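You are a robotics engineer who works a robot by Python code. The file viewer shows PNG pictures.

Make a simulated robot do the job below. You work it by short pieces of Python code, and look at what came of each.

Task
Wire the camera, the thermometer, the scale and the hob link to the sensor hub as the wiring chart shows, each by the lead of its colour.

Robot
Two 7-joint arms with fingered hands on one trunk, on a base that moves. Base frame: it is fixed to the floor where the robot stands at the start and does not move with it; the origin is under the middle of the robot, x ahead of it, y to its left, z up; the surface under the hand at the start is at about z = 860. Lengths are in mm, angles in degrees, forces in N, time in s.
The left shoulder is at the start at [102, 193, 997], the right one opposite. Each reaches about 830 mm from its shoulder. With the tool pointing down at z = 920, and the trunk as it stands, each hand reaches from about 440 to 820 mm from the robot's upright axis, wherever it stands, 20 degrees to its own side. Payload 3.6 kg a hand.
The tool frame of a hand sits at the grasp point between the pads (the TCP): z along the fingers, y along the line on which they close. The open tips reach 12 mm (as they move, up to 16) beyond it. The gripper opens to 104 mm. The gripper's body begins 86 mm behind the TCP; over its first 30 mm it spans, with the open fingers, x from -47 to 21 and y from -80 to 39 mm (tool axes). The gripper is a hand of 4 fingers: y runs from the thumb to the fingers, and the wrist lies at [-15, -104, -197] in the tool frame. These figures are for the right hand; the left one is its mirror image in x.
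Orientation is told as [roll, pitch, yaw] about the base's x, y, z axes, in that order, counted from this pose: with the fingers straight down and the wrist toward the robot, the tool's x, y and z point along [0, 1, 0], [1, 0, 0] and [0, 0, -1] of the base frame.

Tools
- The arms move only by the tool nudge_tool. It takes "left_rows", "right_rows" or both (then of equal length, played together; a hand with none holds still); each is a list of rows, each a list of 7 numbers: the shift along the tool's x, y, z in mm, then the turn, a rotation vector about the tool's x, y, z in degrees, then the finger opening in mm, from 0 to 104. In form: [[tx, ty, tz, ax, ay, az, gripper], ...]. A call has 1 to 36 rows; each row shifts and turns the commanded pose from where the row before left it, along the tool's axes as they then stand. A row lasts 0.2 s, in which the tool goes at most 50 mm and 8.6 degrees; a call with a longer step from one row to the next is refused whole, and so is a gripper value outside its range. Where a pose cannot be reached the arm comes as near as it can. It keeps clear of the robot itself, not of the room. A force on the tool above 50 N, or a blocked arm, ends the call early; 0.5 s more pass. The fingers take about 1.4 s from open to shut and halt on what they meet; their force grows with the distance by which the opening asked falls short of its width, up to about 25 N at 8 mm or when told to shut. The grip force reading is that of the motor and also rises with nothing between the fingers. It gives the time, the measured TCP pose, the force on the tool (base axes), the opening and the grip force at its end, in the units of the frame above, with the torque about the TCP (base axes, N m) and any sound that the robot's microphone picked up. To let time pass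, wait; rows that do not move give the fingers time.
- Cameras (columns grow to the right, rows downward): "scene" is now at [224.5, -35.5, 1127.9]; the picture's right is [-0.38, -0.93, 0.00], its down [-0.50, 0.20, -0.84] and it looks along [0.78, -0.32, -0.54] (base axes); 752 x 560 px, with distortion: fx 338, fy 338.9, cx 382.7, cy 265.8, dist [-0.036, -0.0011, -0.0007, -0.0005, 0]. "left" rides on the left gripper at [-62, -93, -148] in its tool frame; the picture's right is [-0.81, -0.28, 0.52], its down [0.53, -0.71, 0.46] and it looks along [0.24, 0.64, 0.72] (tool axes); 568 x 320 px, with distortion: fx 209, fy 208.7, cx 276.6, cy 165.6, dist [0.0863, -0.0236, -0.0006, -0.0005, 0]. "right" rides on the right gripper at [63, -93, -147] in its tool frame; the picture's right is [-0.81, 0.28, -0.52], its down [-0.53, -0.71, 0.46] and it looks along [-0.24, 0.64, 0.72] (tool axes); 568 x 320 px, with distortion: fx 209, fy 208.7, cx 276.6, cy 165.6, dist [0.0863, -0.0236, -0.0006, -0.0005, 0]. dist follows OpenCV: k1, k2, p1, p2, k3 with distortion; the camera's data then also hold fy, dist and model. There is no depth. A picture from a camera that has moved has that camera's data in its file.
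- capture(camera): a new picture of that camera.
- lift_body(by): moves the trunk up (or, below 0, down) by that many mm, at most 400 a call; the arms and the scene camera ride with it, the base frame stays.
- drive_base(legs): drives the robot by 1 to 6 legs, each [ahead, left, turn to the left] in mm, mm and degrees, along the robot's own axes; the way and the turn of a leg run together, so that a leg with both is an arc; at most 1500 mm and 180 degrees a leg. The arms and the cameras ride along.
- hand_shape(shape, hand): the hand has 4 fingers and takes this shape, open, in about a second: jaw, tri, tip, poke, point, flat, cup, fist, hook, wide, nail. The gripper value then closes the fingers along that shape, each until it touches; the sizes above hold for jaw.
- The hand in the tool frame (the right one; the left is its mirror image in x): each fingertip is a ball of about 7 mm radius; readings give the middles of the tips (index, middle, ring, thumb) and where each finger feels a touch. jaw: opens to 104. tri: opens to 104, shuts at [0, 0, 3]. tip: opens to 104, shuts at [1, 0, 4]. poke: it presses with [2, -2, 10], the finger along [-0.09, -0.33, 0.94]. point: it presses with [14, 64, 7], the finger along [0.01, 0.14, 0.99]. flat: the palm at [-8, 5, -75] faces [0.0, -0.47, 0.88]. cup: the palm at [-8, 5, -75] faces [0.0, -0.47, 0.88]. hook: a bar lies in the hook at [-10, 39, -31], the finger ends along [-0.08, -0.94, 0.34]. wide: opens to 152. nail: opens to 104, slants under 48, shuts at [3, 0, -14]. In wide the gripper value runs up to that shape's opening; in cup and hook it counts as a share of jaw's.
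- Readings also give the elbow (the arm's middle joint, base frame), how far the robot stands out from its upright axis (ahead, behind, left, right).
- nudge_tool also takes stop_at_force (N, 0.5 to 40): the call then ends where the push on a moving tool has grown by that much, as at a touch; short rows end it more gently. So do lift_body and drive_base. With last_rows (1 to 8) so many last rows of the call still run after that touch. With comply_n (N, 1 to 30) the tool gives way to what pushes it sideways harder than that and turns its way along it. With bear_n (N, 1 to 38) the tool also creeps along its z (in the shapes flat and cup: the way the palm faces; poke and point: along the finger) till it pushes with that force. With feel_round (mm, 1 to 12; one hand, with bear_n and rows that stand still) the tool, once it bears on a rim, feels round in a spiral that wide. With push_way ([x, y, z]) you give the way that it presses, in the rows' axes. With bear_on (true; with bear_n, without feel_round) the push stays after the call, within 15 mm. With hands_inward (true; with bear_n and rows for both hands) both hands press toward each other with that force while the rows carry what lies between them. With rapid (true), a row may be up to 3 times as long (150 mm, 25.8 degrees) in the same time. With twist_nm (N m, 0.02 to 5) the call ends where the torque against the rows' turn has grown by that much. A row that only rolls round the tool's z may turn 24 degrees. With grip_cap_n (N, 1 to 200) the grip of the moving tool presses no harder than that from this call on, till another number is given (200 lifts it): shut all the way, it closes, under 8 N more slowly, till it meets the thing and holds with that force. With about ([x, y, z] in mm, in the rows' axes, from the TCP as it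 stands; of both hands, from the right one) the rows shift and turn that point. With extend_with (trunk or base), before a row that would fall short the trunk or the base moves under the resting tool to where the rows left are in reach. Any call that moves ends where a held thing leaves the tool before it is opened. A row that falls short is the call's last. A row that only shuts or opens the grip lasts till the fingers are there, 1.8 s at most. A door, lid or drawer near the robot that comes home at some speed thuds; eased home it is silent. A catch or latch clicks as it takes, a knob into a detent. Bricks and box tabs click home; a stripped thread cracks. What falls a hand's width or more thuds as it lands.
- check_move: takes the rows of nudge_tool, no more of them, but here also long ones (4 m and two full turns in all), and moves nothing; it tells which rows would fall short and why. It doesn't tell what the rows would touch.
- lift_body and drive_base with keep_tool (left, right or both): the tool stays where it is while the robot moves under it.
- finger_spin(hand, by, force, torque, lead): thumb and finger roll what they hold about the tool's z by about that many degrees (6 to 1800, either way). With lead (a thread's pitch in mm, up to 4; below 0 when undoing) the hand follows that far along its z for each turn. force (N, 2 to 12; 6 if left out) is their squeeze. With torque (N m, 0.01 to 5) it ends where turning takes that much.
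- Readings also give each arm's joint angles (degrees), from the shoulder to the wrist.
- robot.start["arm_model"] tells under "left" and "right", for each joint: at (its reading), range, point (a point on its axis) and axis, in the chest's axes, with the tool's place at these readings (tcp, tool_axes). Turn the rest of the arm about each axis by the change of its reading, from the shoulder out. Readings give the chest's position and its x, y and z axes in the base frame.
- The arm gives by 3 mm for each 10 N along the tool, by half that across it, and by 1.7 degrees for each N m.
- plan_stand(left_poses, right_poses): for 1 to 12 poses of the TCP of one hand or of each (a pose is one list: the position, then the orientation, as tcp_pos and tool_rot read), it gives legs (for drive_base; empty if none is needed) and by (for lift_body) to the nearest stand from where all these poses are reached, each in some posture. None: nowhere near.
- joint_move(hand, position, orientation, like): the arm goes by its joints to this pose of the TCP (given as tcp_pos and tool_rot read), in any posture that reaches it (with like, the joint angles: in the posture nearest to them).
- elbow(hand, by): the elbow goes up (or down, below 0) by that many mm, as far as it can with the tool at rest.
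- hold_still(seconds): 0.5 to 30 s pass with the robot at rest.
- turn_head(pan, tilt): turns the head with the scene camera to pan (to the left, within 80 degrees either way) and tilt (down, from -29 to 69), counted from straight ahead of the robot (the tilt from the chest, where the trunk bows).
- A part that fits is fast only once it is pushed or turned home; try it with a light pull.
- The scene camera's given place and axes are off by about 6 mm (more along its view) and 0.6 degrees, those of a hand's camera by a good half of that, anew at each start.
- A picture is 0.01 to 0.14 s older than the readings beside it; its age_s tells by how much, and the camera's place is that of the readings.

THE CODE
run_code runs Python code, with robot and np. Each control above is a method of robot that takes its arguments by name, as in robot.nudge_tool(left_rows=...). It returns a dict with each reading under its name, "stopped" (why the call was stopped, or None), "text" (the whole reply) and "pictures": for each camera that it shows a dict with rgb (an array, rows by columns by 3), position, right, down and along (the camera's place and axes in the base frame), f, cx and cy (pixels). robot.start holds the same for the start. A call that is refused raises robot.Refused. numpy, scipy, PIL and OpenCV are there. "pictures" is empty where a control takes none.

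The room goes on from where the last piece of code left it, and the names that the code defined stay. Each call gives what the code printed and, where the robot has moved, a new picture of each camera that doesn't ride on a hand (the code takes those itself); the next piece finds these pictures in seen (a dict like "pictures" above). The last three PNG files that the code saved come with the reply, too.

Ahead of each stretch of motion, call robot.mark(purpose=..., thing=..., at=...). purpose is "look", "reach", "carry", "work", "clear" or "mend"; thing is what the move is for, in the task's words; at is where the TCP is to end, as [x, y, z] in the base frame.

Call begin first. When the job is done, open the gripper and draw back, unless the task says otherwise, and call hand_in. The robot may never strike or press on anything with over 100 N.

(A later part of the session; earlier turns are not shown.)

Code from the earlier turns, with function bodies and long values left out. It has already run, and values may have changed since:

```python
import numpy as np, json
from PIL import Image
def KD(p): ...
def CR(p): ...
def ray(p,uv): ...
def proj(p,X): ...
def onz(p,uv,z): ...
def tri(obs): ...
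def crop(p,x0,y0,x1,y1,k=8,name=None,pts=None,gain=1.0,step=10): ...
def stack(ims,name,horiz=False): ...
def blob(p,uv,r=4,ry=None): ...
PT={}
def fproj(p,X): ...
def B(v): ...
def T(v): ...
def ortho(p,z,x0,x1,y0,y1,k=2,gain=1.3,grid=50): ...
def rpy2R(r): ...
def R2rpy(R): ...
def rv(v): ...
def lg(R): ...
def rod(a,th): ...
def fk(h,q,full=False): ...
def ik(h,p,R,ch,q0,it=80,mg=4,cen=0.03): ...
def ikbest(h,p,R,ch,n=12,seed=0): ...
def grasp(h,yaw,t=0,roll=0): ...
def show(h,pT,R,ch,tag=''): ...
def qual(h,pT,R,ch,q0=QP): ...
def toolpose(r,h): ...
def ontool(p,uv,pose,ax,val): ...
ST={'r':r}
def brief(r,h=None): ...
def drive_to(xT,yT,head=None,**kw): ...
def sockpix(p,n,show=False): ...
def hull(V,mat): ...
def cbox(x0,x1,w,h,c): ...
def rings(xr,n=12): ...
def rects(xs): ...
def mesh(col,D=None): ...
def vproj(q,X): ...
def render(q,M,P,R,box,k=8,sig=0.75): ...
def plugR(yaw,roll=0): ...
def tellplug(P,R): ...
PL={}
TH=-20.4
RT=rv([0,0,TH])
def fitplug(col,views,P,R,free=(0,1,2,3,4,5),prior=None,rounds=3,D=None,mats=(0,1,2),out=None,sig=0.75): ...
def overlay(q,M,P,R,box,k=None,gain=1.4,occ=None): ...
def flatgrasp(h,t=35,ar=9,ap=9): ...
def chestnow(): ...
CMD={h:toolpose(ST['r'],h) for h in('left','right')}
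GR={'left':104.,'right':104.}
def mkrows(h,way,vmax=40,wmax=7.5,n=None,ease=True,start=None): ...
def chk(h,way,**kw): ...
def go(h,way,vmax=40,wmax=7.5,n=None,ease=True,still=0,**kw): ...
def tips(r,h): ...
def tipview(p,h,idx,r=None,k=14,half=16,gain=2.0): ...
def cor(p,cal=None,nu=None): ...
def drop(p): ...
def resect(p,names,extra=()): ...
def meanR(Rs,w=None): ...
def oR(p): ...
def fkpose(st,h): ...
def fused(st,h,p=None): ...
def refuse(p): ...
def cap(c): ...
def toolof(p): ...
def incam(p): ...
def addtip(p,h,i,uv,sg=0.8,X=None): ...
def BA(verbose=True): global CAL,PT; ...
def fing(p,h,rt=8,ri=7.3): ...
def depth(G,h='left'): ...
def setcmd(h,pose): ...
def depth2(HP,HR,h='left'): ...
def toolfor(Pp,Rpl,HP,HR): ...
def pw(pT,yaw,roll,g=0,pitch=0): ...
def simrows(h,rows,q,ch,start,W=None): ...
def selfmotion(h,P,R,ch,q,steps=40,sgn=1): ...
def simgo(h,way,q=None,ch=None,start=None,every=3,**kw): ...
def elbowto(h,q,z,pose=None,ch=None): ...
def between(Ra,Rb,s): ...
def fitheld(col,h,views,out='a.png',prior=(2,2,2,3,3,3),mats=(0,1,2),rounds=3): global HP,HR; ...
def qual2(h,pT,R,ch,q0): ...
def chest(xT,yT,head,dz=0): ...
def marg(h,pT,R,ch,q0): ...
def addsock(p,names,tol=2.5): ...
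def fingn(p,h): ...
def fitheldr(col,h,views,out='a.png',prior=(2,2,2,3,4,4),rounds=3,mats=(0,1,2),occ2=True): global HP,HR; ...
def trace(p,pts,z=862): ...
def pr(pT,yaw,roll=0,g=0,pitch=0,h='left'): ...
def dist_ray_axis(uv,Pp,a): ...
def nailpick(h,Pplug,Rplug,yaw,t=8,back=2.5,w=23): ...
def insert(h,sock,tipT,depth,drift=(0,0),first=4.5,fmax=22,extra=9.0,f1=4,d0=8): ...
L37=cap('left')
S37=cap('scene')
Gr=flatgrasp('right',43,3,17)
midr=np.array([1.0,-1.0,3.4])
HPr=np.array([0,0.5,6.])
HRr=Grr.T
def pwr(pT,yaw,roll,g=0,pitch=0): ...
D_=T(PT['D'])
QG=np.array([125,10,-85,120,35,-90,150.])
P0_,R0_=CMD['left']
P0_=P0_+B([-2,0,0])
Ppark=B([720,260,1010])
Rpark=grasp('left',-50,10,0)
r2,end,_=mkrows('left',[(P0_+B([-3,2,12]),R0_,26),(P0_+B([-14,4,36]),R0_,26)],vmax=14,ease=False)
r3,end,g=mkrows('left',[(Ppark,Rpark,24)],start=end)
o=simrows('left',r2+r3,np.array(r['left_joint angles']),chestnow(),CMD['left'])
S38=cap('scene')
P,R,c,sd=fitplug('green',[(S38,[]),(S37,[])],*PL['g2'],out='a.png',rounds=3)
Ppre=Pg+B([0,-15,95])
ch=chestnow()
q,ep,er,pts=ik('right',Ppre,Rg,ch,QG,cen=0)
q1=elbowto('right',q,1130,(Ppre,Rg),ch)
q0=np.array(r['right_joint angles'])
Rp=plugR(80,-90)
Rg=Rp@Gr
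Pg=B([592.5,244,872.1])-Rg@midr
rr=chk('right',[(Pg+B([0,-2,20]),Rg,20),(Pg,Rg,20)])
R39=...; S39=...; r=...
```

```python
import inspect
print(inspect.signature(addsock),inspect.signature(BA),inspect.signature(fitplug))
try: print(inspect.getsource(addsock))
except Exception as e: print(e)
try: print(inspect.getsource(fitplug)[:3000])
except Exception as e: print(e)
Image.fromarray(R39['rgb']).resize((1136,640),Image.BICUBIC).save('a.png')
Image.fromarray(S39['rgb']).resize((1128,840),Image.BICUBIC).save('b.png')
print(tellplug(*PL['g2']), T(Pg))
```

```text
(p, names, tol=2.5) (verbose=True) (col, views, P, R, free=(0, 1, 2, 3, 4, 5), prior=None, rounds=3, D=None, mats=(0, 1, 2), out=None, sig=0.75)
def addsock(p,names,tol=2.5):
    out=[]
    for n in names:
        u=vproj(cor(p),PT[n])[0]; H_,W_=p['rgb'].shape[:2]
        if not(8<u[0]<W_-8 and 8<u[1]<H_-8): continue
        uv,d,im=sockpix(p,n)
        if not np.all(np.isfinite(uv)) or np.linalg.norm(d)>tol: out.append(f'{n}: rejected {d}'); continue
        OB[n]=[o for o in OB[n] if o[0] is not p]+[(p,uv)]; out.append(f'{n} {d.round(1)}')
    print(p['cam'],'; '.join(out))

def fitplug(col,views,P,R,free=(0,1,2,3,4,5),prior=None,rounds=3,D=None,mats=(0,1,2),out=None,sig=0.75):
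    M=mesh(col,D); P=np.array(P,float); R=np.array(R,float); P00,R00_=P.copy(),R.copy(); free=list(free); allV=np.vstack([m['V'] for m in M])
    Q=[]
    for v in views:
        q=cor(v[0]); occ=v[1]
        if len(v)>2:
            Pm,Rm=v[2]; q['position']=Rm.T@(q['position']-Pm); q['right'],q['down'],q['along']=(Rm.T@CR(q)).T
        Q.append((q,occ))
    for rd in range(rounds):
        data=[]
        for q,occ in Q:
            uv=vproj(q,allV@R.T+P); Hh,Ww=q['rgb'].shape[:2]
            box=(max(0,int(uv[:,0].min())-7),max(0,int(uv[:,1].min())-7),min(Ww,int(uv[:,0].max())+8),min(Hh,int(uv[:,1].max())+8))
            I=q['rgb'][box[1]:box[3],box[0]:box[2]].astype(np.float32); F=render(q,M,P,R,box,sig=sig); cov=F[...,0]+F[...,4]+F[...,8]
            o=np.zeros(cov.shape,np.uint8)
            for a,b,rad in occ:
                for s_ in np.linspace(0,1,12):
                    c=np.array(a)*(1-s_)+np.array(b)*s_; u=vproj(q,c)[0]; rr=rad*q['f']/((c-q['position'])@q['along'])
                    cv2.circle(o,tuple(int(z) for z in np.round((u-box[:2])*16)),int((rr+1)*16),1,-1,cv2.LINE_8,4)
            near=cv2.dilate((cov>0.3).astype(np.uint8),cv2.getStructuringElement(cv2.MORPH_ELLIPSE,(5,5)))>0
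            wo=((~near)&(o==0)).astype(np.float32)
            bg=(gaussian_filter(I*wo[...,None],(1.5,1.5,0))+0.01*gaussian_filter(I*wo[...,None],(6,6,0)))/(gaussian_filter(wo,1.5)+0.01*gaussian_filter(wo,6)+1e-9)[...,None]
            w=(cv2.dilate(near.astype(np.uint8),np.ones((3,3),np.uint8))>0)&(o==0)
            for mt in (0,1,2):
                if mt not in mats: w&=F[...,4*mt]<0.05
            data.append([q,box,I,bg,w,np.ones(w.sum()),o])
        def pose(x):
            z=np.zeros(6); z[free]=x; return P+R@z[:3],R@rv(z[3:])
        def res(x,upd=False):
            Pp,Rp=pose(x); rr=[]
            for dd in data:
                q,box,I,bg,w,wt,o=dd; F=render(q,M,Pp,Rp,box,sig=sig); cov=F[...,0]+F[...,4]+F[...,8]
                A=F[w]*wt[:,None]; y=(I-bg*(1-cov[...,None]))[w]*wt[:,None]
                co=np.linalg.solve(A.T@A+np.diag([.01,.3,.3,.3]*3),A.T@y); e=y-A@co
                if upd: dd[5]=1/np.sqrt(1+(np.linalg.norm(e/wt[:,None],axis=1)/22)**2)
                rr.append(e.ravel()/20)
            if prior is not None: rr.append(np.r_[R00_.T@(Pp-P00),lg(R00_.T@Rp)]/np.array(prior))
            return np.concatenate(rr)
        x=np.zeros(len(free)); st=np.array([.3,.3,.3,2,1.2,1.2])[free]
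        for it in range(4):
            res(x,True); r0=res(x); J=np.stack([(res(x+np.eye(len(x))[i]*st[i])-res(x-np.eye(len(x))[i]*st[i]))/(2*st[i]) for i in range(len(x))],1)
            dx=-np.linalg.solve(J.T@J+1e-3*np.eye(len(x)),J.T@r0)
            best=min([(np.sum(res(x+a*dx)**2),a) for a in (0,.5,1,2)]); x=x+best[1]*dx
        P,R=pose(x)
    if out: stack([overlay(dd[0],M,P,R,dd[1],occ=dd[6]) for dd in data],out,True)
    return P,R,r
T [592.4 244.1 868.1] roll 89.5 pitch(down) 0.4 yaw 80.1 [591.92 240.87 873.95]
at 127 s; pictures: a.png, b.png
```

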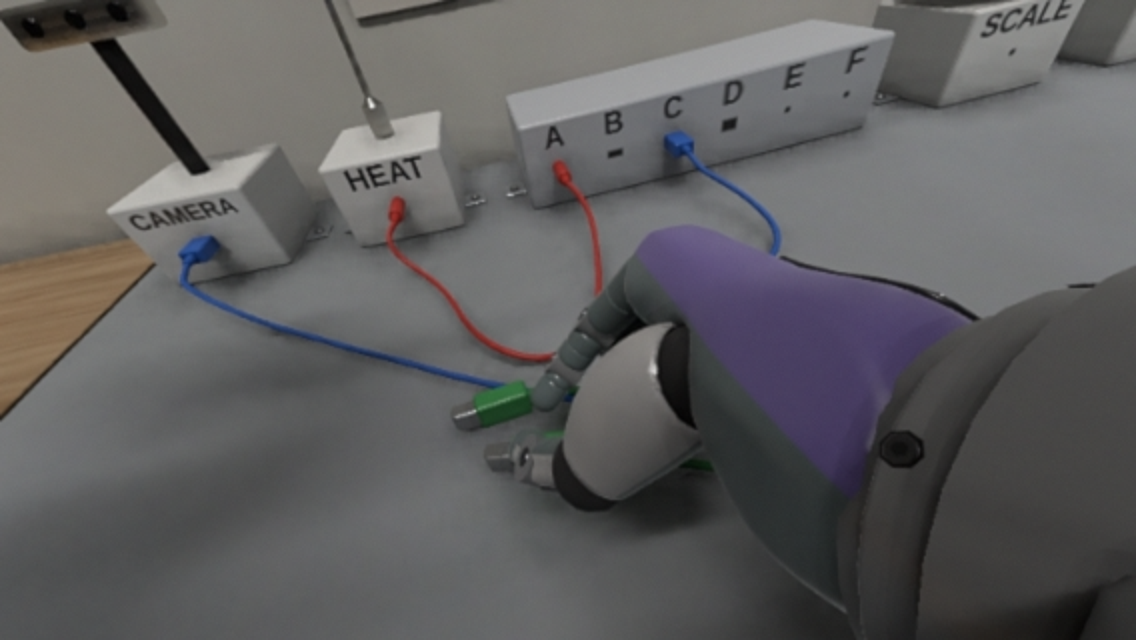

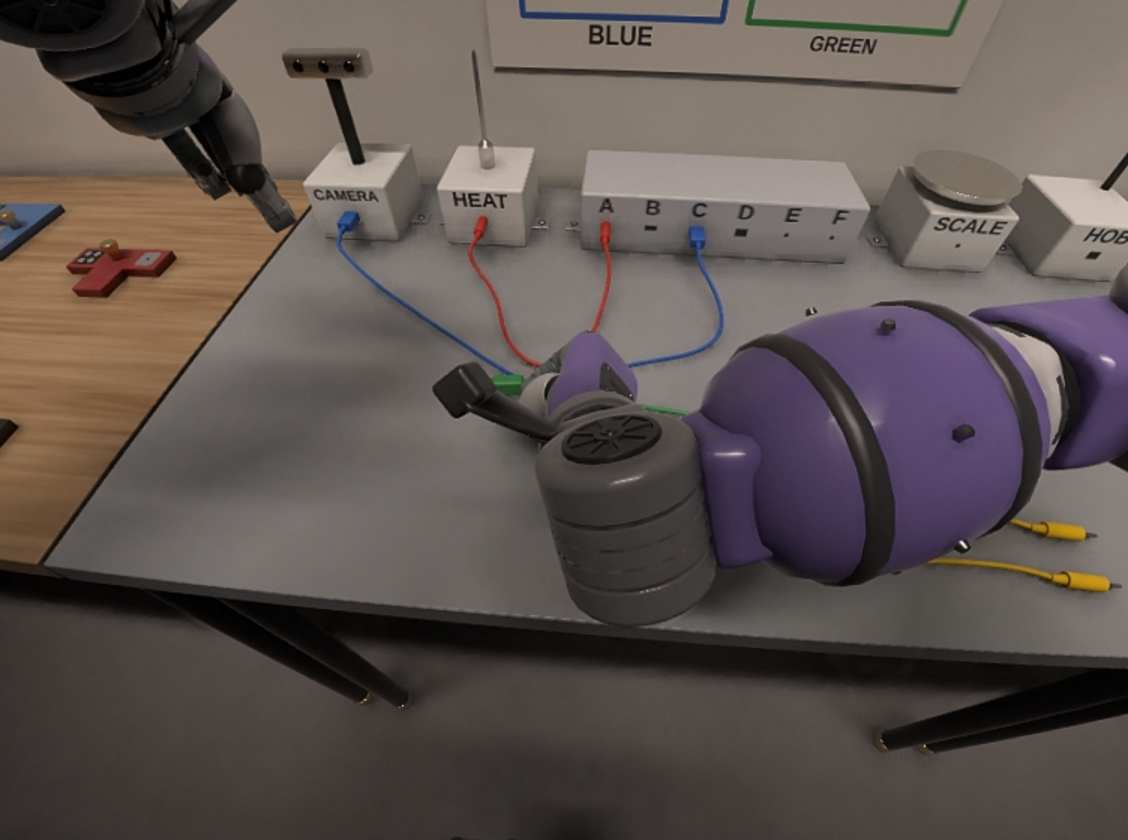

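```python
addsock(R39,['B','D','E','F','scale']);BA(0)
Pt,Rt=toolof(R39); print(T(Pt), T(fused(ST['r'],'right')[0]), T(CMD['right'][0]), lg(Rt.T@Rg))
M=mesh('green')
o1=overlay(cor(R39),M,*PL['g2'],(215,180,300,260),k=8)
o2=overlay(cor(R39),M,*PL['g1'],(215,180,300,260),k=8)
stack([o1,o2],'a.png',True)
for n in ['D','E','scale','hob']: print(n,T(PT[n]))
```

```text
right B [-0.7 -0.6]; D [-0.8 -0.6]; E [-1.  -0.6]; F [-1.1 -0.6]; scale [-1.5 -0.7]
[592.14 239.14 894.48] [591.62 238.85 893.97] [591.92 238.87 893.95] [-0.17 -0.01 -0.08]
D [856.21  25.39 896.18]
E [856.16 -26.59 896.16]
scale [ 856.03 -223.46  896.14]
hob [ 855.85 -383.27  896.18]
at 127 s; pictures: a.png
```

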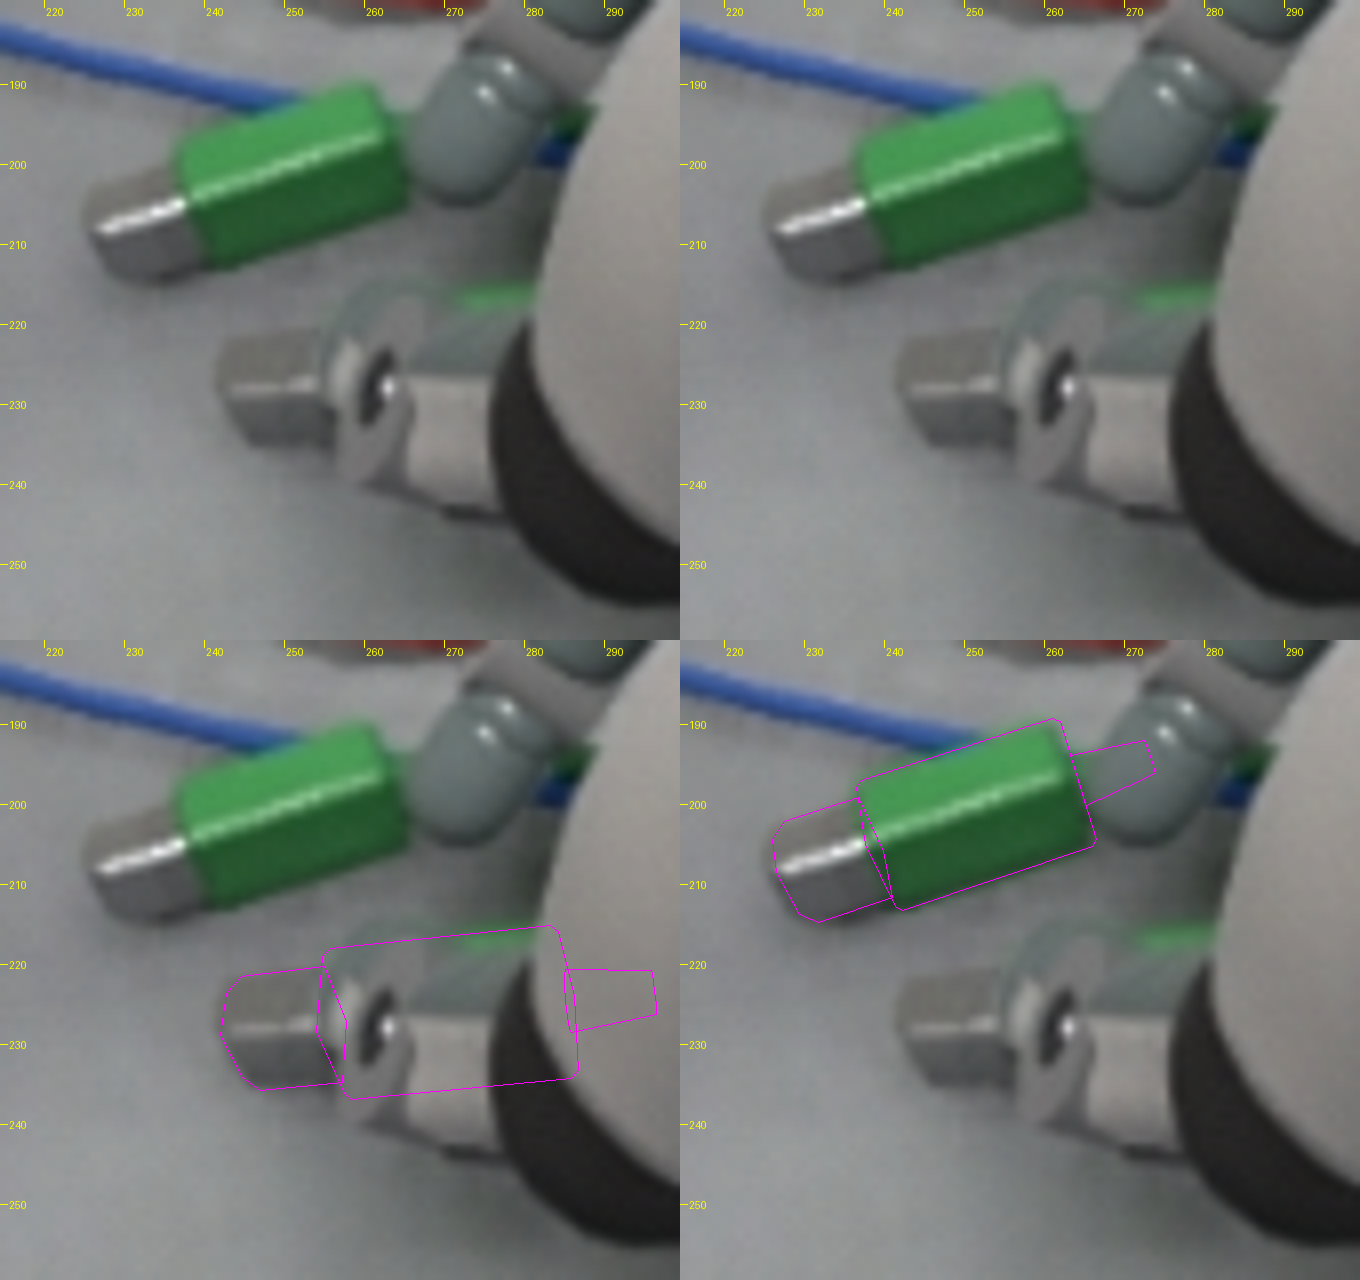

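```python
setcmd('right',toolof(R39))
robot.mark(purpose='reach',thing='green lead (hub end)',at=Pg.tolist())
r=go('right',[(Pg,Rg,20)],vmax=5,stop_at_force=5)
print(r['text'][-600:])
R40=cap('right')
Pt,Rt=toolof(R40); t=np.array(r['right_fingertips']); Pp,Rp_=PL['g2']
print('tips in plug frame (x along, y left, z up)',[ (plugR(80.1).T@(Pt+Rt@t[i]-Pp)).round(1) for i in (0,3)])
overlay(cor(R40),M,*PL['g2'],(215,160,315,240),k=8).save('a.png')
```

```text
t 128.7 stopped None
right T [590.7 241.6 874.8] rpy [43.1, -3.2, -47.3] F [-0.4  0.5 -0.4] M [ 0.01  0.01 -0.05] w 16.9 g 0.1
   q [106.9, 22.6, -102.2, 130.9, 11.6, -93.4, 151.9] elbow [ 499. -114. 1032.] tips [[0.3, 16.2, 4.1], [-9.2, -3.9, -47.3], [-24.5, -6.9, -56.2], [0.0, -17.9, 2.4]]
  > right joints allow a turn about the tool's z of: [50.0, -160.0]
   rows 5 err [-1.17  0.7   0.85] [-0.   -0.22  0.11]
 16.9
right_grip_force: 0.1
right_shape: tip
right_fingertips: [[0.3, 16.2, 4.1], [-9.2, -3.9, -47.3], [-24.5, -6.9, -56.2], [0.0, -17.9, 2.4]]
right_joint angles: [106.9, 22.6, -102.2, 130.9, 11.6, -93.4, 151.9]
right_elbow: [427.7, -280.3, 1031.8]
right joints allow a turn about the tool's z of: [50.0, -160.0]
trunk travel left (down, up): [-349.0, 187.0]
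robot x, y, heading: [184.7, 113.6, -20.2]
stands out: [580.0, 274.0, 523.0, 352.0]
chest position: [242.1, 89.9, 1125.2]
chest axes: [[0.7975, -0.2957, -0.5259], [0.3476, 0.9376, 0.0], [0.4931, -0.1828, 0.8506]]
head pan, tilt: [5.0, 50.0]
tips in plug frame (x along, y left, z up) [array([ -5.7, -15.3,   3.4]), array([ 3. , 17.8,  2.5])]
at 129 s; pictures: scene, a.png
```

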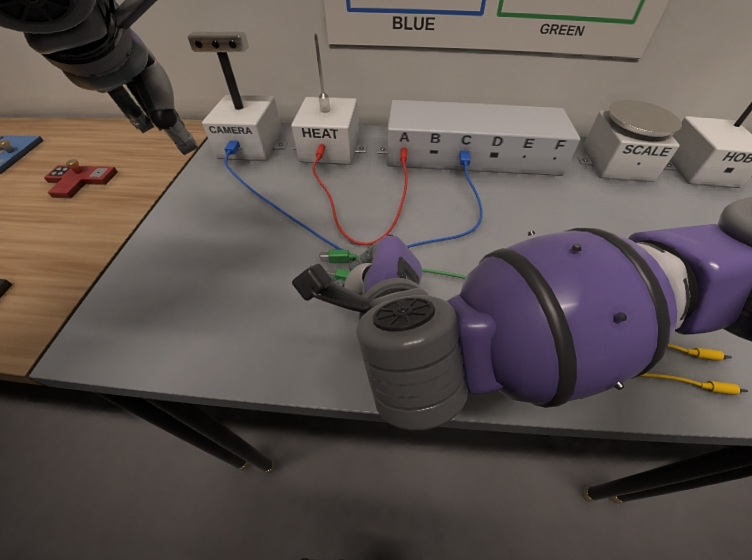

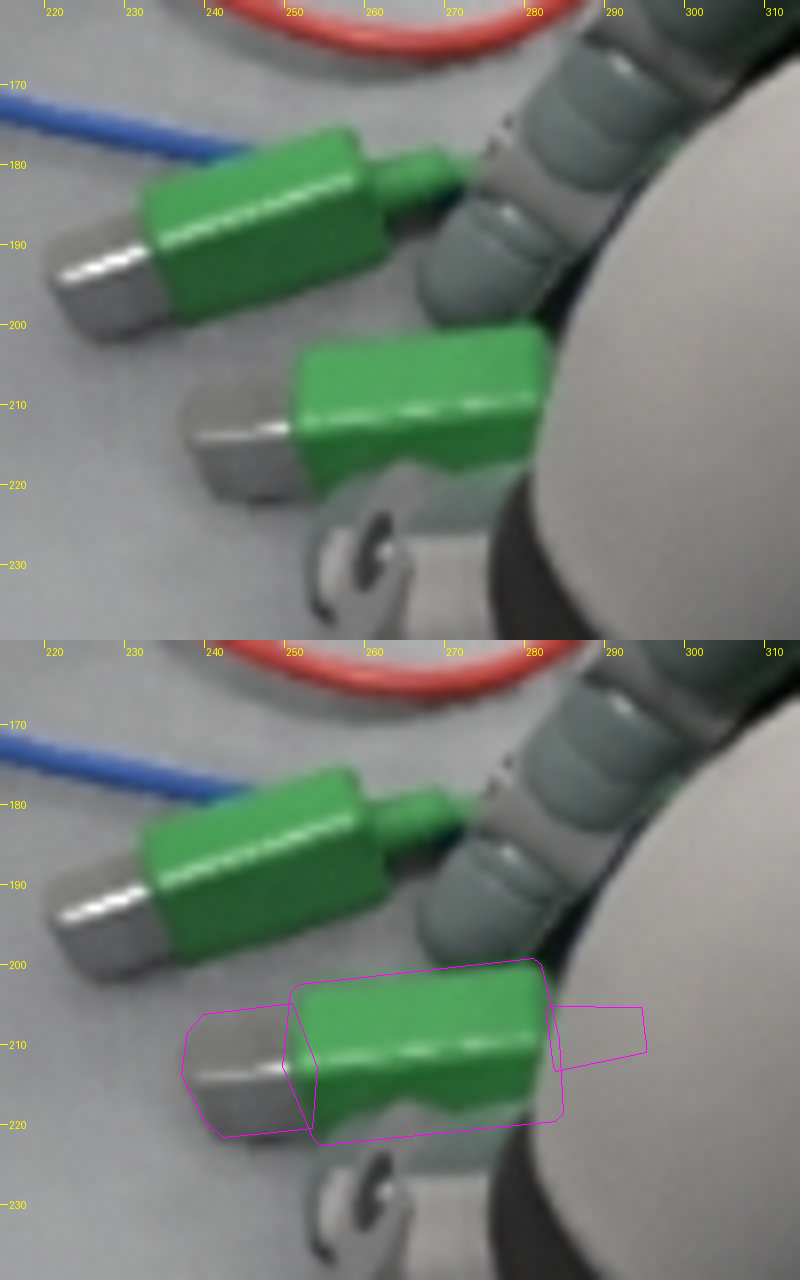

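```python
r=robot.nudge_tool(right_rows=[[0,0,0,0,0,0,0],[0,0,0,0,0,0,0]],grip_cap_n=7); GR['right']=0; brief(r,'right')
R41=cap('right'); S41=cap('scene')
addsock(R41,['B','D','E','F','scale']);BA(0)
Pt,Rt=toolof(R41)
Pp,Rp_=PL['g2']
Rpl=plugR(80.1,-90)
HP,HR=Rt.T@(Pp-Pt),Rt.T@Rpl
print(HP,HR)
P,R=fitheld('green','right',[R41])
```

```text
t 130.0 stopped None
right T [590.9 241.3 874.9] rpy [43.1, -3.2, -47.4] F [-0.1 -0.1 -0.2] M [ 0.01  0.01 -0.01] w 10.6 g 6.8
   q [106.9, 22.6, -102.2, 130.9, 11.6, -93.4, 151.9] elbow [ 499. -114. 1032.] tips [[1.5, 10.8, 4.3], [-8.5, -3.4, -52.5], [-25.1, -7.2, -60.5], [0.8, -11.7, 3.0]]
  > left_mean force: [-0.16, -0.24, 0.11]
  > right_mean force: [0.25, 0.24, -0.14]
  > right_touch: [[1.6, 7.4, 2.7], -, -, [0.4, -6.1, 4.3]]
  > right joints allow a turn about the tool's z of: [50.0, -160.0]
right B [-0.6 -0.8]; D [-0.6 -0.7]; E [-0.8 -0.6]; F [-0.8 -0.5]; scale [-0.9 -0.4]
[-1.14 -0.48  6.68] [[ 0.71 -0.68 -0.18]
 [-0.29 -0.06 -0.95]
 [ 0.64  0.73 -0.24]]
T [593.  243.9 868.4] roll -90.2 pitch(down) -3.4 yaw 78.3 207.4 [0.27 0.92 0.71 1.35 0.92 1.17]
tip [598.22 269.34 869.92] in hand [-0.88  0.11  6.61] [-0.26 -0.07 -0.96] {'PIP': 28.7, 'DIP': 24.4, 'MCP': 21.8, 'mPIP': 20.1, 'mMCP': 19.0}
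at 130 s; pictures: scene, a.png
```

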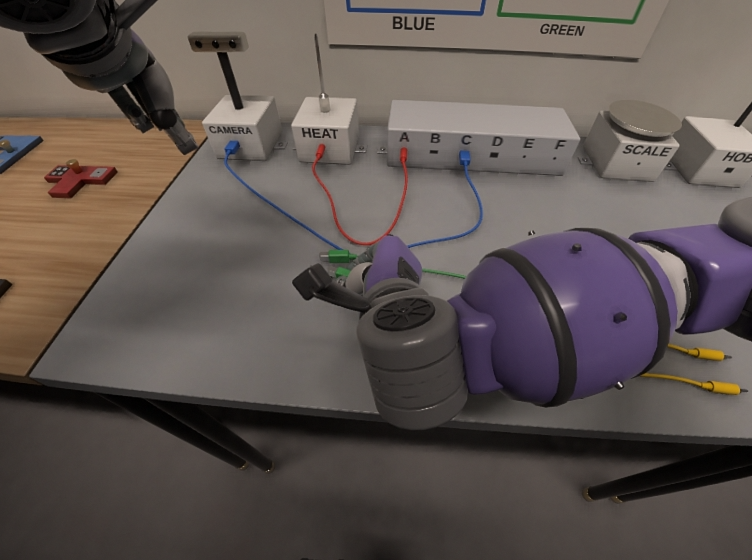

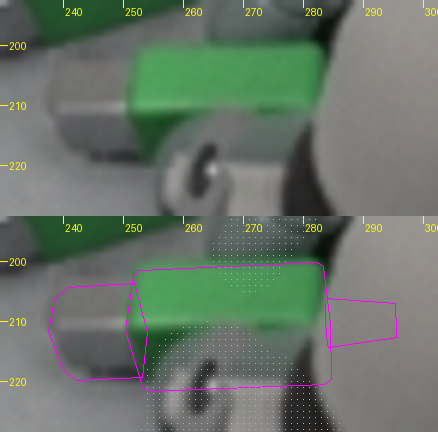

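```python
def pwm(pT,yaw,roll,g=0,pitch=0): return (*toolfor(B(pT),RT@rv([0,0,yaw])@rv([0,pitch,0])@rv([-roll,0,0]),HP,HR),g)
setcmd('right',toolof(R41))
D_=T(PT['D'])
HPm,HRm=HP.copy(),HR.copy()
# expected settled pose in the hand
print(lg(HRr.T@HR), HPr,HP)
way=[(CMD['right'][0]+[0,0,26],CMD['right'][1],0),pwr([660,190,927],55,60),pwr([752,72,930],20,20),pwr([D_[0]-26-24,D_[1],D_[2]+6],0,0)]
chk('right',way,vmax=30,wmax=6.5)
simgo('right',way,ST['r']['right_joint angles'],chestnow(),None,3) if False else None
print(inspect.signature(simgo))
print(depth2(HPr,HRr,'right'))
```

```text
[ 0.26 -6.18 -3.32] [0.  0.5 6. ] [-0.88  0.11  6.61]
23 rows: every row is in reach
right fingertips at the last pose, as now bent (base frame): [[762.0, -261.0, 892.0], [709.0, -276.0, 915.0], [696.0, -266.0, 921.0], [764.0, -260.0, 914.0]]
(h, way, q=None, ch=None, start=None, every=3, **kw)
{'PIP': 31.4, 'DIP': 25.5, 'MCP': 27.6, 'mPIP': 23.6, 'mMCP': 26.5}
at 130 s; pictures: scene
```

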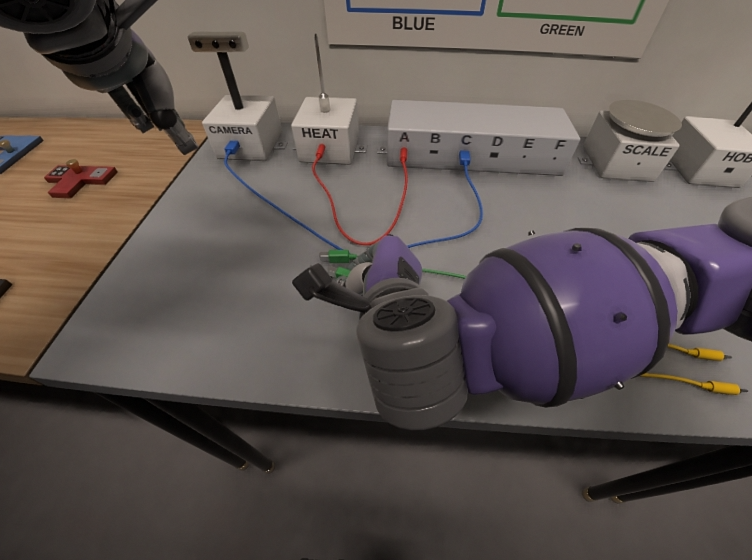

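```python
HRr=HRm@rv(0.7*lg(HRm.T@HRr)); HPr=np.array([-0.4,0.4,6.2])
way=[(CMD['right'][0]+[0,0,26],CMD['right'][1],0),pwr([660,190,927],55,60),pwr([752,72,928],20,20),pwr([D_[0]-26-16,D_[1],D_[2]+4],0,0)]
simgo('right',way,vmax=30,wmax=6.5)
robot.mark(purpose='carry',thing='green lead to hub socket D',at=way[-1][0].tolist())
r=go('right',way,vmax=30,wmax=6.5,grip_cap_n=22)
R42=cap('right'); S42=cap('scene')
Image.fromarray(R42['rgb']).resize((1136,640),Image.BICUBIC).save('b.png')
```

```text
0 [ 109.   22. -100.  132.   15.  -95.  151.] err 0.0 0.0 elb [ 503. -117. 1042.] wristz 1020
    3 [111.  24. -93. 132.  24. -94. 150.] err 0.0 0.0 elb [ 503. -126. 1057.] wristz 1054
    6 [111.  29. -82. 123.  46. -89. 150.] err 0.0 0.0 elb [ 495. -152. 1066.] wristz 1100
    9 [110.  34. -75. 112.  61. -86. 149.] err 0.0 0.0 elb [ 484. -173. 1064.] wristz 1120
    12 [106.  40. -68. 104.  71. -82. 151.] err 0.0 0.0 elb [ 464. -201. 1054.] wristz 1119
    15 [102.  44. -63.  96.  79. -76. 154.] err 0.0 0.0 elb [ 446. -221. 1044.] wristz 1108
    18 [ 98.  45. -59.  89.  84. -70. 156.] err 0.0 0.0 elb [ 437. -227. 1031.] wristz 1084
    21 [ 93.  45. -56.  83.  86. -61. 159.] err 0.0 0.0 elb [ 429. -227. 1013.] wristz 1049
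    22 [ 91.  45. -55.  82.  87. -59. 160.] err 0.0 0.0 elb [ 427. -226. 1008.] wristz 1038
  min elbow z 1008 max err 0.0 0.0 min margin 11.2 end [ 91.  45. -55.  82.  87. -59. 160.]
t 135.0 stopped None
right T [812.6  20.2 900.9] rpy [-32.0, 78.8, 175.7] F [-0.8 -0.6 -0.1] M [0.03 0.01 0.03] w 8.1 g 21.8
   q [89.2, 43.7, -52.2, 81.6, 85.1, -60.2, 159.2] elbow [ 425. -224. 1005.] tips [[0.9, 11.4, 3.3], [-8.1, -2.4, -59.0], [-25.3, -3.2, -65.8], [0.8, -9.4, 1.5]]
  > right_touch: [[1.0, 7.0, 3.0], -, -, [-0.3, -4.9, 2.3]]
  > right joints allow a turn about the tool's z of: [80.0, -120.0]
   rows 23 err [ 2.11 -0.34 -0.64] [ 0.13 -0.04 -0.19]
at 135 s; pictures: scene, b.png
```

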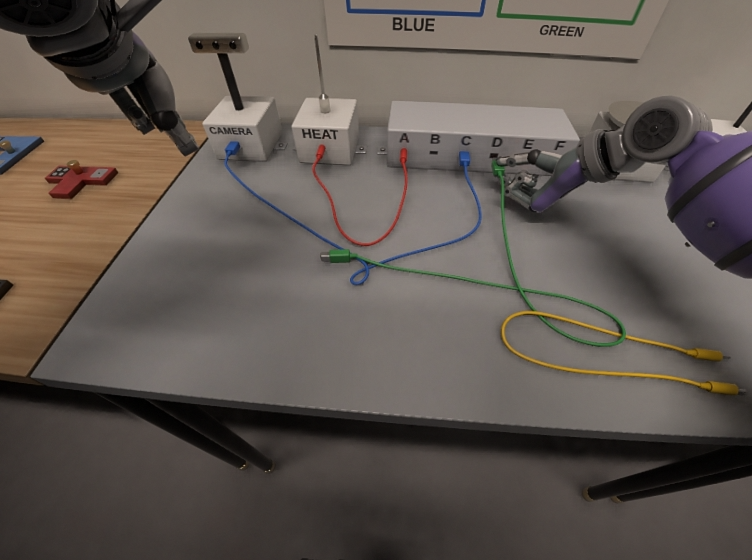

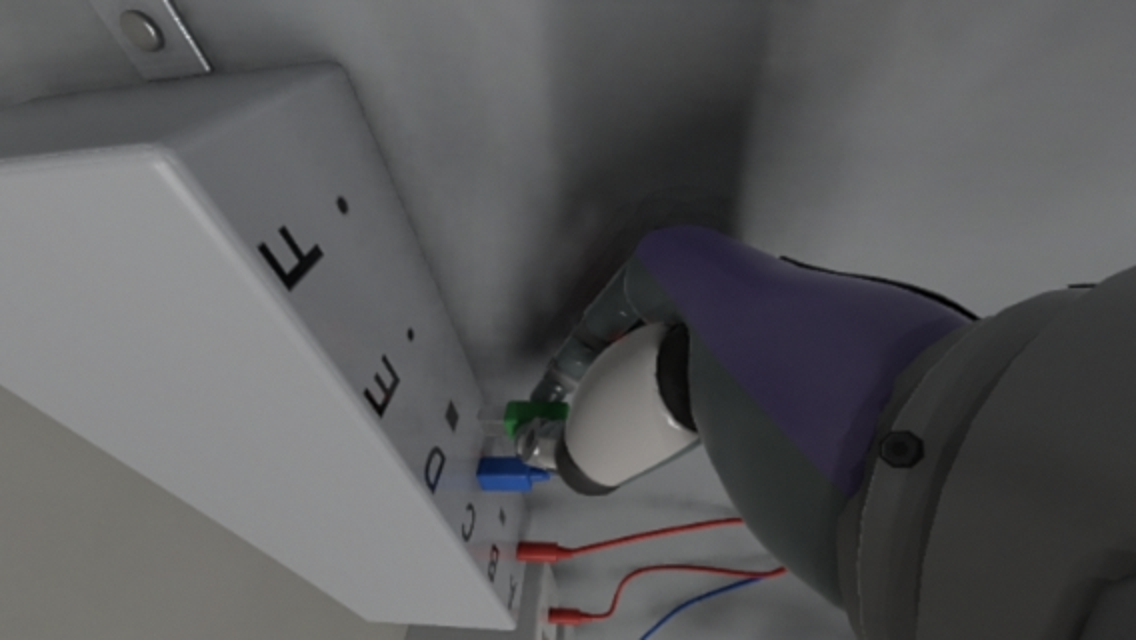

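```python
addsock(R42,['D','E','F','B']); addsock(S42,['B','E','F']); BA(0)
HP,HR=HPr.copy(),HRr.copy()
print(T(toolof(R42)[0]),T(fused(r,'right')[0]),T(CMD['right'][0]))
P,R=fitheld('green','right',[R42,S42])
print(T(PT['D']))
stack([crop(R42,210,180,300,250,8,gain=1.6),crop(S42,480,140,550,200,9,gain=1.6)],'b.png',True)
```

```text
right D [-1.4  1.7]; E [-0.7  1.7]; F [-0.4  1.7]; B: rejected [-2.11  1.46]
scene B [ 0.1 -0.1]; E: rejected [-12.08  -0.79]; F: rejected [  1.23 -21.81]
[811.95  19.75 901.69] [812.63  20.13 902.19] [810.51  20.56 901.54]
T [814.7  25.3 899.5] roll 1.9 pitch(down) 1.2 yaw -0.5 281.4 [0.15 0.16 0.14 1.32 0.55 0.53]
tip [840.7   25.06 898.97] in hand [-1.48  1.3   6.25] [-0.16 -0.09 -0.98] {'PIP': 29.2, 'DIP': 24.1, 'MCP': 24.0, 'mPIP': 21.9, 'mMCP': 23.1}
[856.3   25.38 896.15]
at 135 s; pictures: a.png, b.png
```

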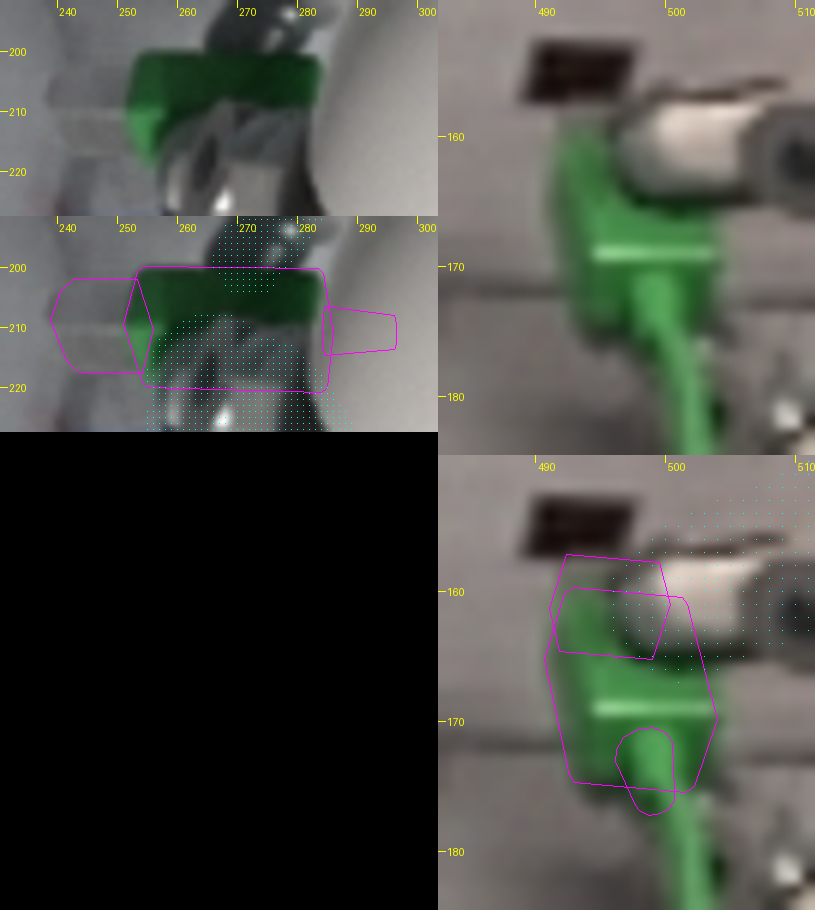

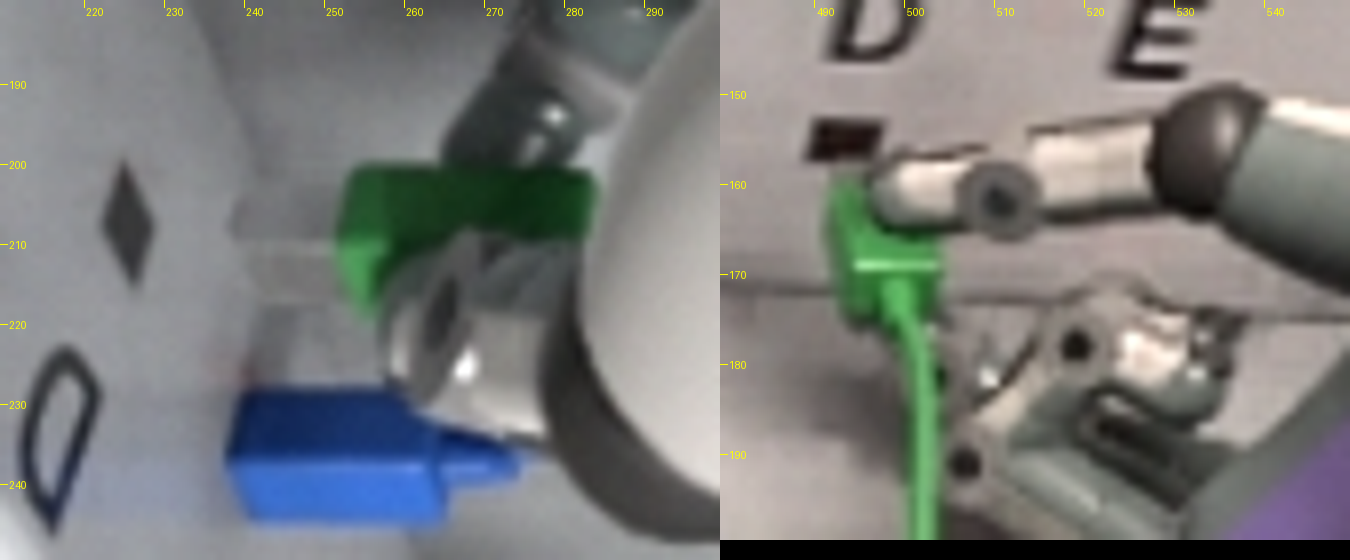

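```python
D_=T(PT['D']); setcmd('right',toolof(R42))
w=pwm([D_[0]-26-3.5,D_[1],D_[2]],0,0)
robot.mark(purpose='carry',thing='green lead to hub socket D',at=w[0].tolist())
r=go('right',[w],vmax=4,wmax=1.5,still=1)
R43=cap('right'); S43=cap('scene')
addsock(R43,['E','F']); addsock(S43,['B']); BA(0)
print(T(toolof(R43)[0]),T(fused(r,'right')[0]),T(CMD['right'][0]))
P,R=fitheld('green','right',[R43,S43],prior=(1,1,1,2,2,2))
print(T(PT['D']))
stack([crop(R43,215,185,290,240,10,gain=1.6,pts=vproj(cor(R43),PT['D'])),crop(S43,480,140,525,185,12,gain=1.6,pts=vproj(cor(S43),PT['D']))],'b.png',True)
```

```text
t 136.3 stopped None
right T [823.2  19.5 899.3] rpy [-18.4, 79.1, -170.7] F [-0.7  0.1  0. ] M [-0.02 -0.02  0.04] w 8.1 g 22.4
   q [90.4, 41.8, -53.0, 78.6, 83.2, -60.3, 157.2] elbow [ 435. -214. 1005.] tips [[0.9, 11.4, 3.3], [-8.1, -2.4, -59.0], [-25.3, -3.2, -65.8], [0.8, -9.4, 1.5]]
  > right_touch: [[0.7, 6.9, 3.1], -, -, [-0.8, -4.8, 3.6]]
  > right joints allow a turn about the tool's z of: [70.0, -110.0]
   rows 5 err [-0.8  -0.4   0.87] [-0.36 -0.06 -0.2 ]
right E [ 0.2 -0.3]; F [-0.1 -0.4]
scene B [ 0.2 -0.1]
[823.84  19.99 898.76] [823.84  20.   898.87] [824.04  19.88 898.43]
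T [826.8  25.8 896.4] roll 0.9 pitch(down) 0.6 yaw 0.3 309.5 [0.14 0.17 0.15 1.12 0.5  0.49]
tip [852.85  25.97 896.09] in hand [-1.53  1.31  6.68] [-0.15 -0.11 -0.98] {'PIP': 28.6, 'DIP': 23.8, 'MCP': 22.9, 'mPIP': 21.7, 'mMCP': 22.4}
[856.27  25.39 896.17]
at 136 s; pictures: scene, a.png, b.png
```

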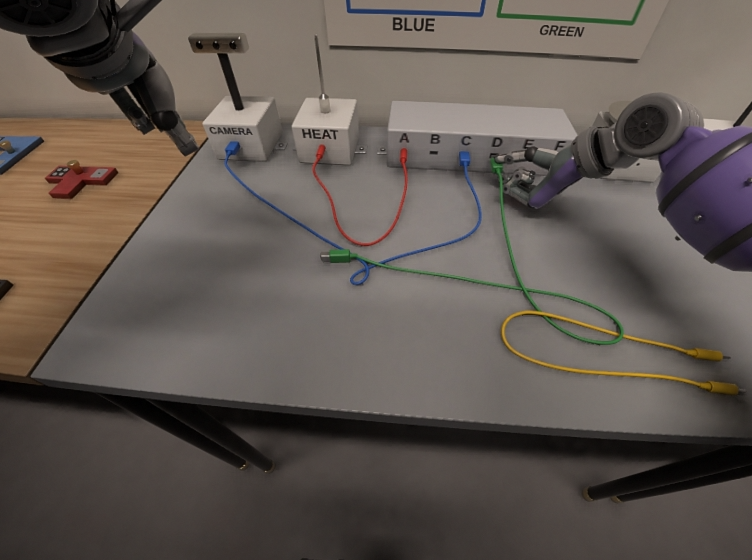

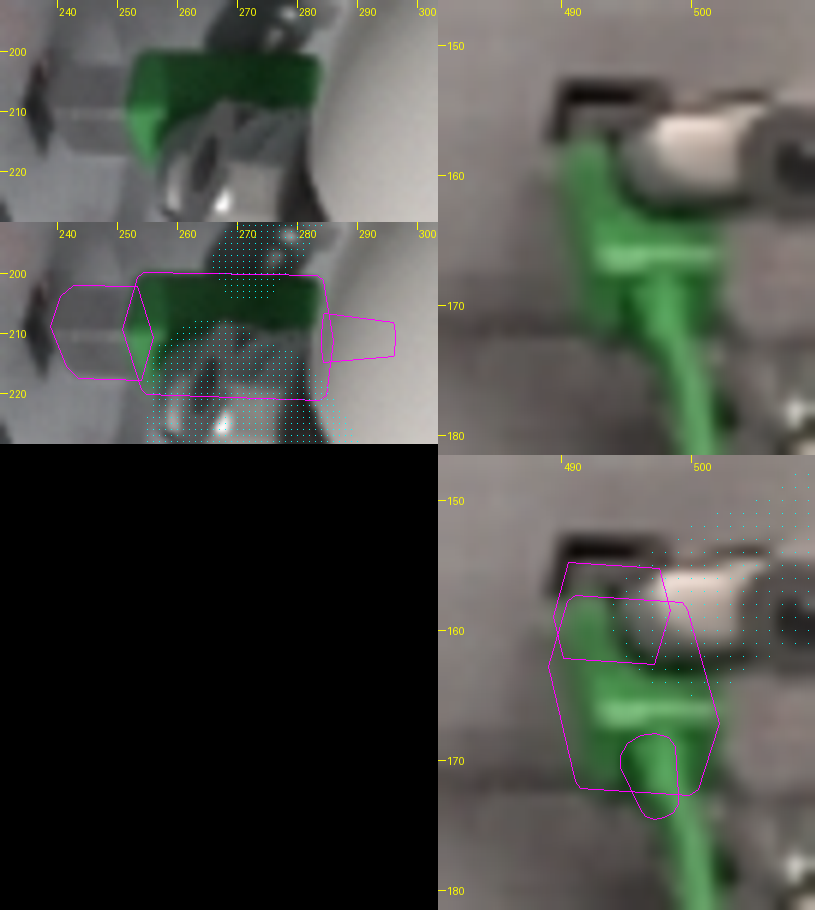

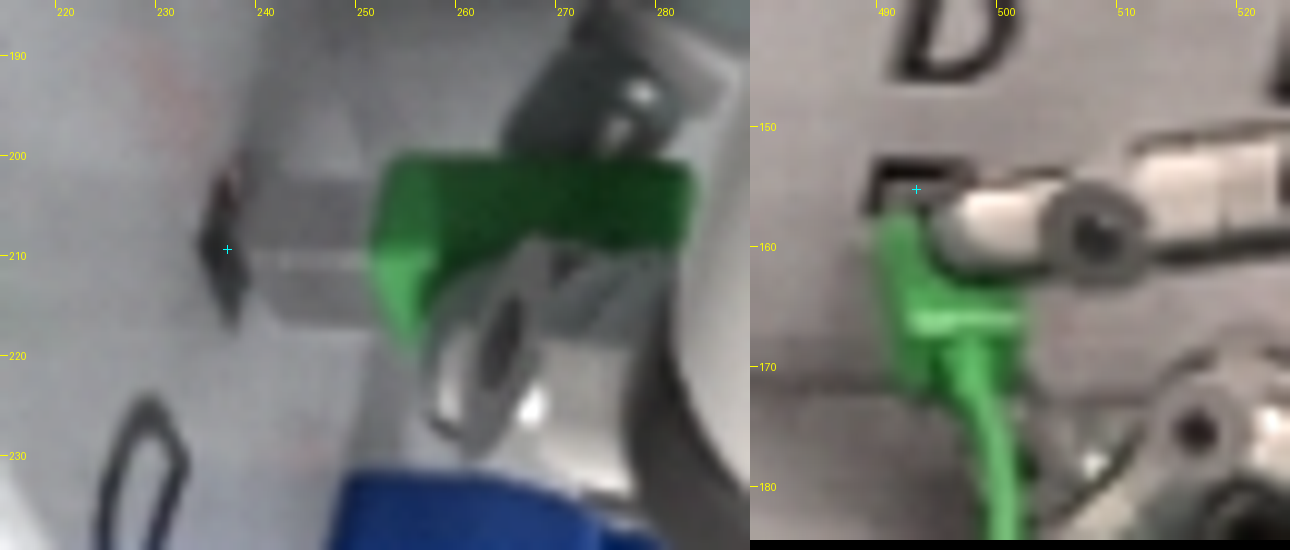

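```python
tipT=np.array([852.85,25.75,896.1])
robot.mark(purpose='work',thing='green lead into hub socket D',at=(CMD['right'][0]+B([17,0,0])).tolist())
r=insert('right','D',tipT,12,drift=(1.7,0.7),first=4.5,fmax=18,extra=7,f1=4,d0=8)
R44=cap('right'); S44=cap('scene')
addsock(R44,['E','F']); addsock(S44,['B']); BA(0)
P,R=fitheld('green','right',[R44,S44],prior=(2,2,2,3,3,3),mats=(0,2))
stack([crop(R44,215,185,290,240,10,gain=1.6,pts=vproj(cor(R44),PT['D'])),crop(S44,480,140,525,185,12,gain=1.6,pts=vproj(cor(S44),PT['D']))],'b.png',True)
```

```text
t 137.9 stopped stopped in row 5 (right hand): the force on the tool changed by as much as was asked; the commanded pose now lies on the row's line, as far along as the tool got
right T [826.   19.3 898.2] rpy [-18.7, 79.1, -170.8] F [ 0.4 -0.7  0.3] M [-0.    0.01 -0.03] w 8.0 g 24.4
   q [90.8, 41.1, -52.8, 77.2, 83.5, -60.7, 156.2] elbow [ 439. -209. 1003.] tips [[0.6, 10.2, 3.2], [-8.1, -2.4, -59.0], [-25.3, -3.2, -65.8], [1.1, -9.6, 1.8]]
  > right_touch: [[1.2, 6.7, 2.7], -, -, [0.9, -4.5, 2.8]]
  > right joints allow a turn about the tool's z of: [70.0, -110.0]
  > stopped in row 5 (right hand): the force on the tool changed by as much as was asked; the commanded pose now lies on the row's line, as far along as the tool got
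   rows 5 err [-6.   -0.2  -0.29] [-0.31 -0.03 -0.  ]
right E [ 0.3 -0. ]; F [ 0.2 -0.2]
scene B [ 0.2 -0. ]
T [831.9  26.4 895.6] roll 0.4 pitch(down) 1.7 yaw -0.9 116.9 [0.2  0.35 0.34 2.07 0.9  1.01]
tip [857.91  25.98 894.79] in hand [-0.98  1.57  8.12] [-0.13 -0.1  -0.99] {'PIP': 28.9, 'DIP': 23.6, 'MCP': 24.1, 'mPIP': 22.0, 'mMCP': 23.8}
at 138 s; pictures: scene, a.png, b.png
```

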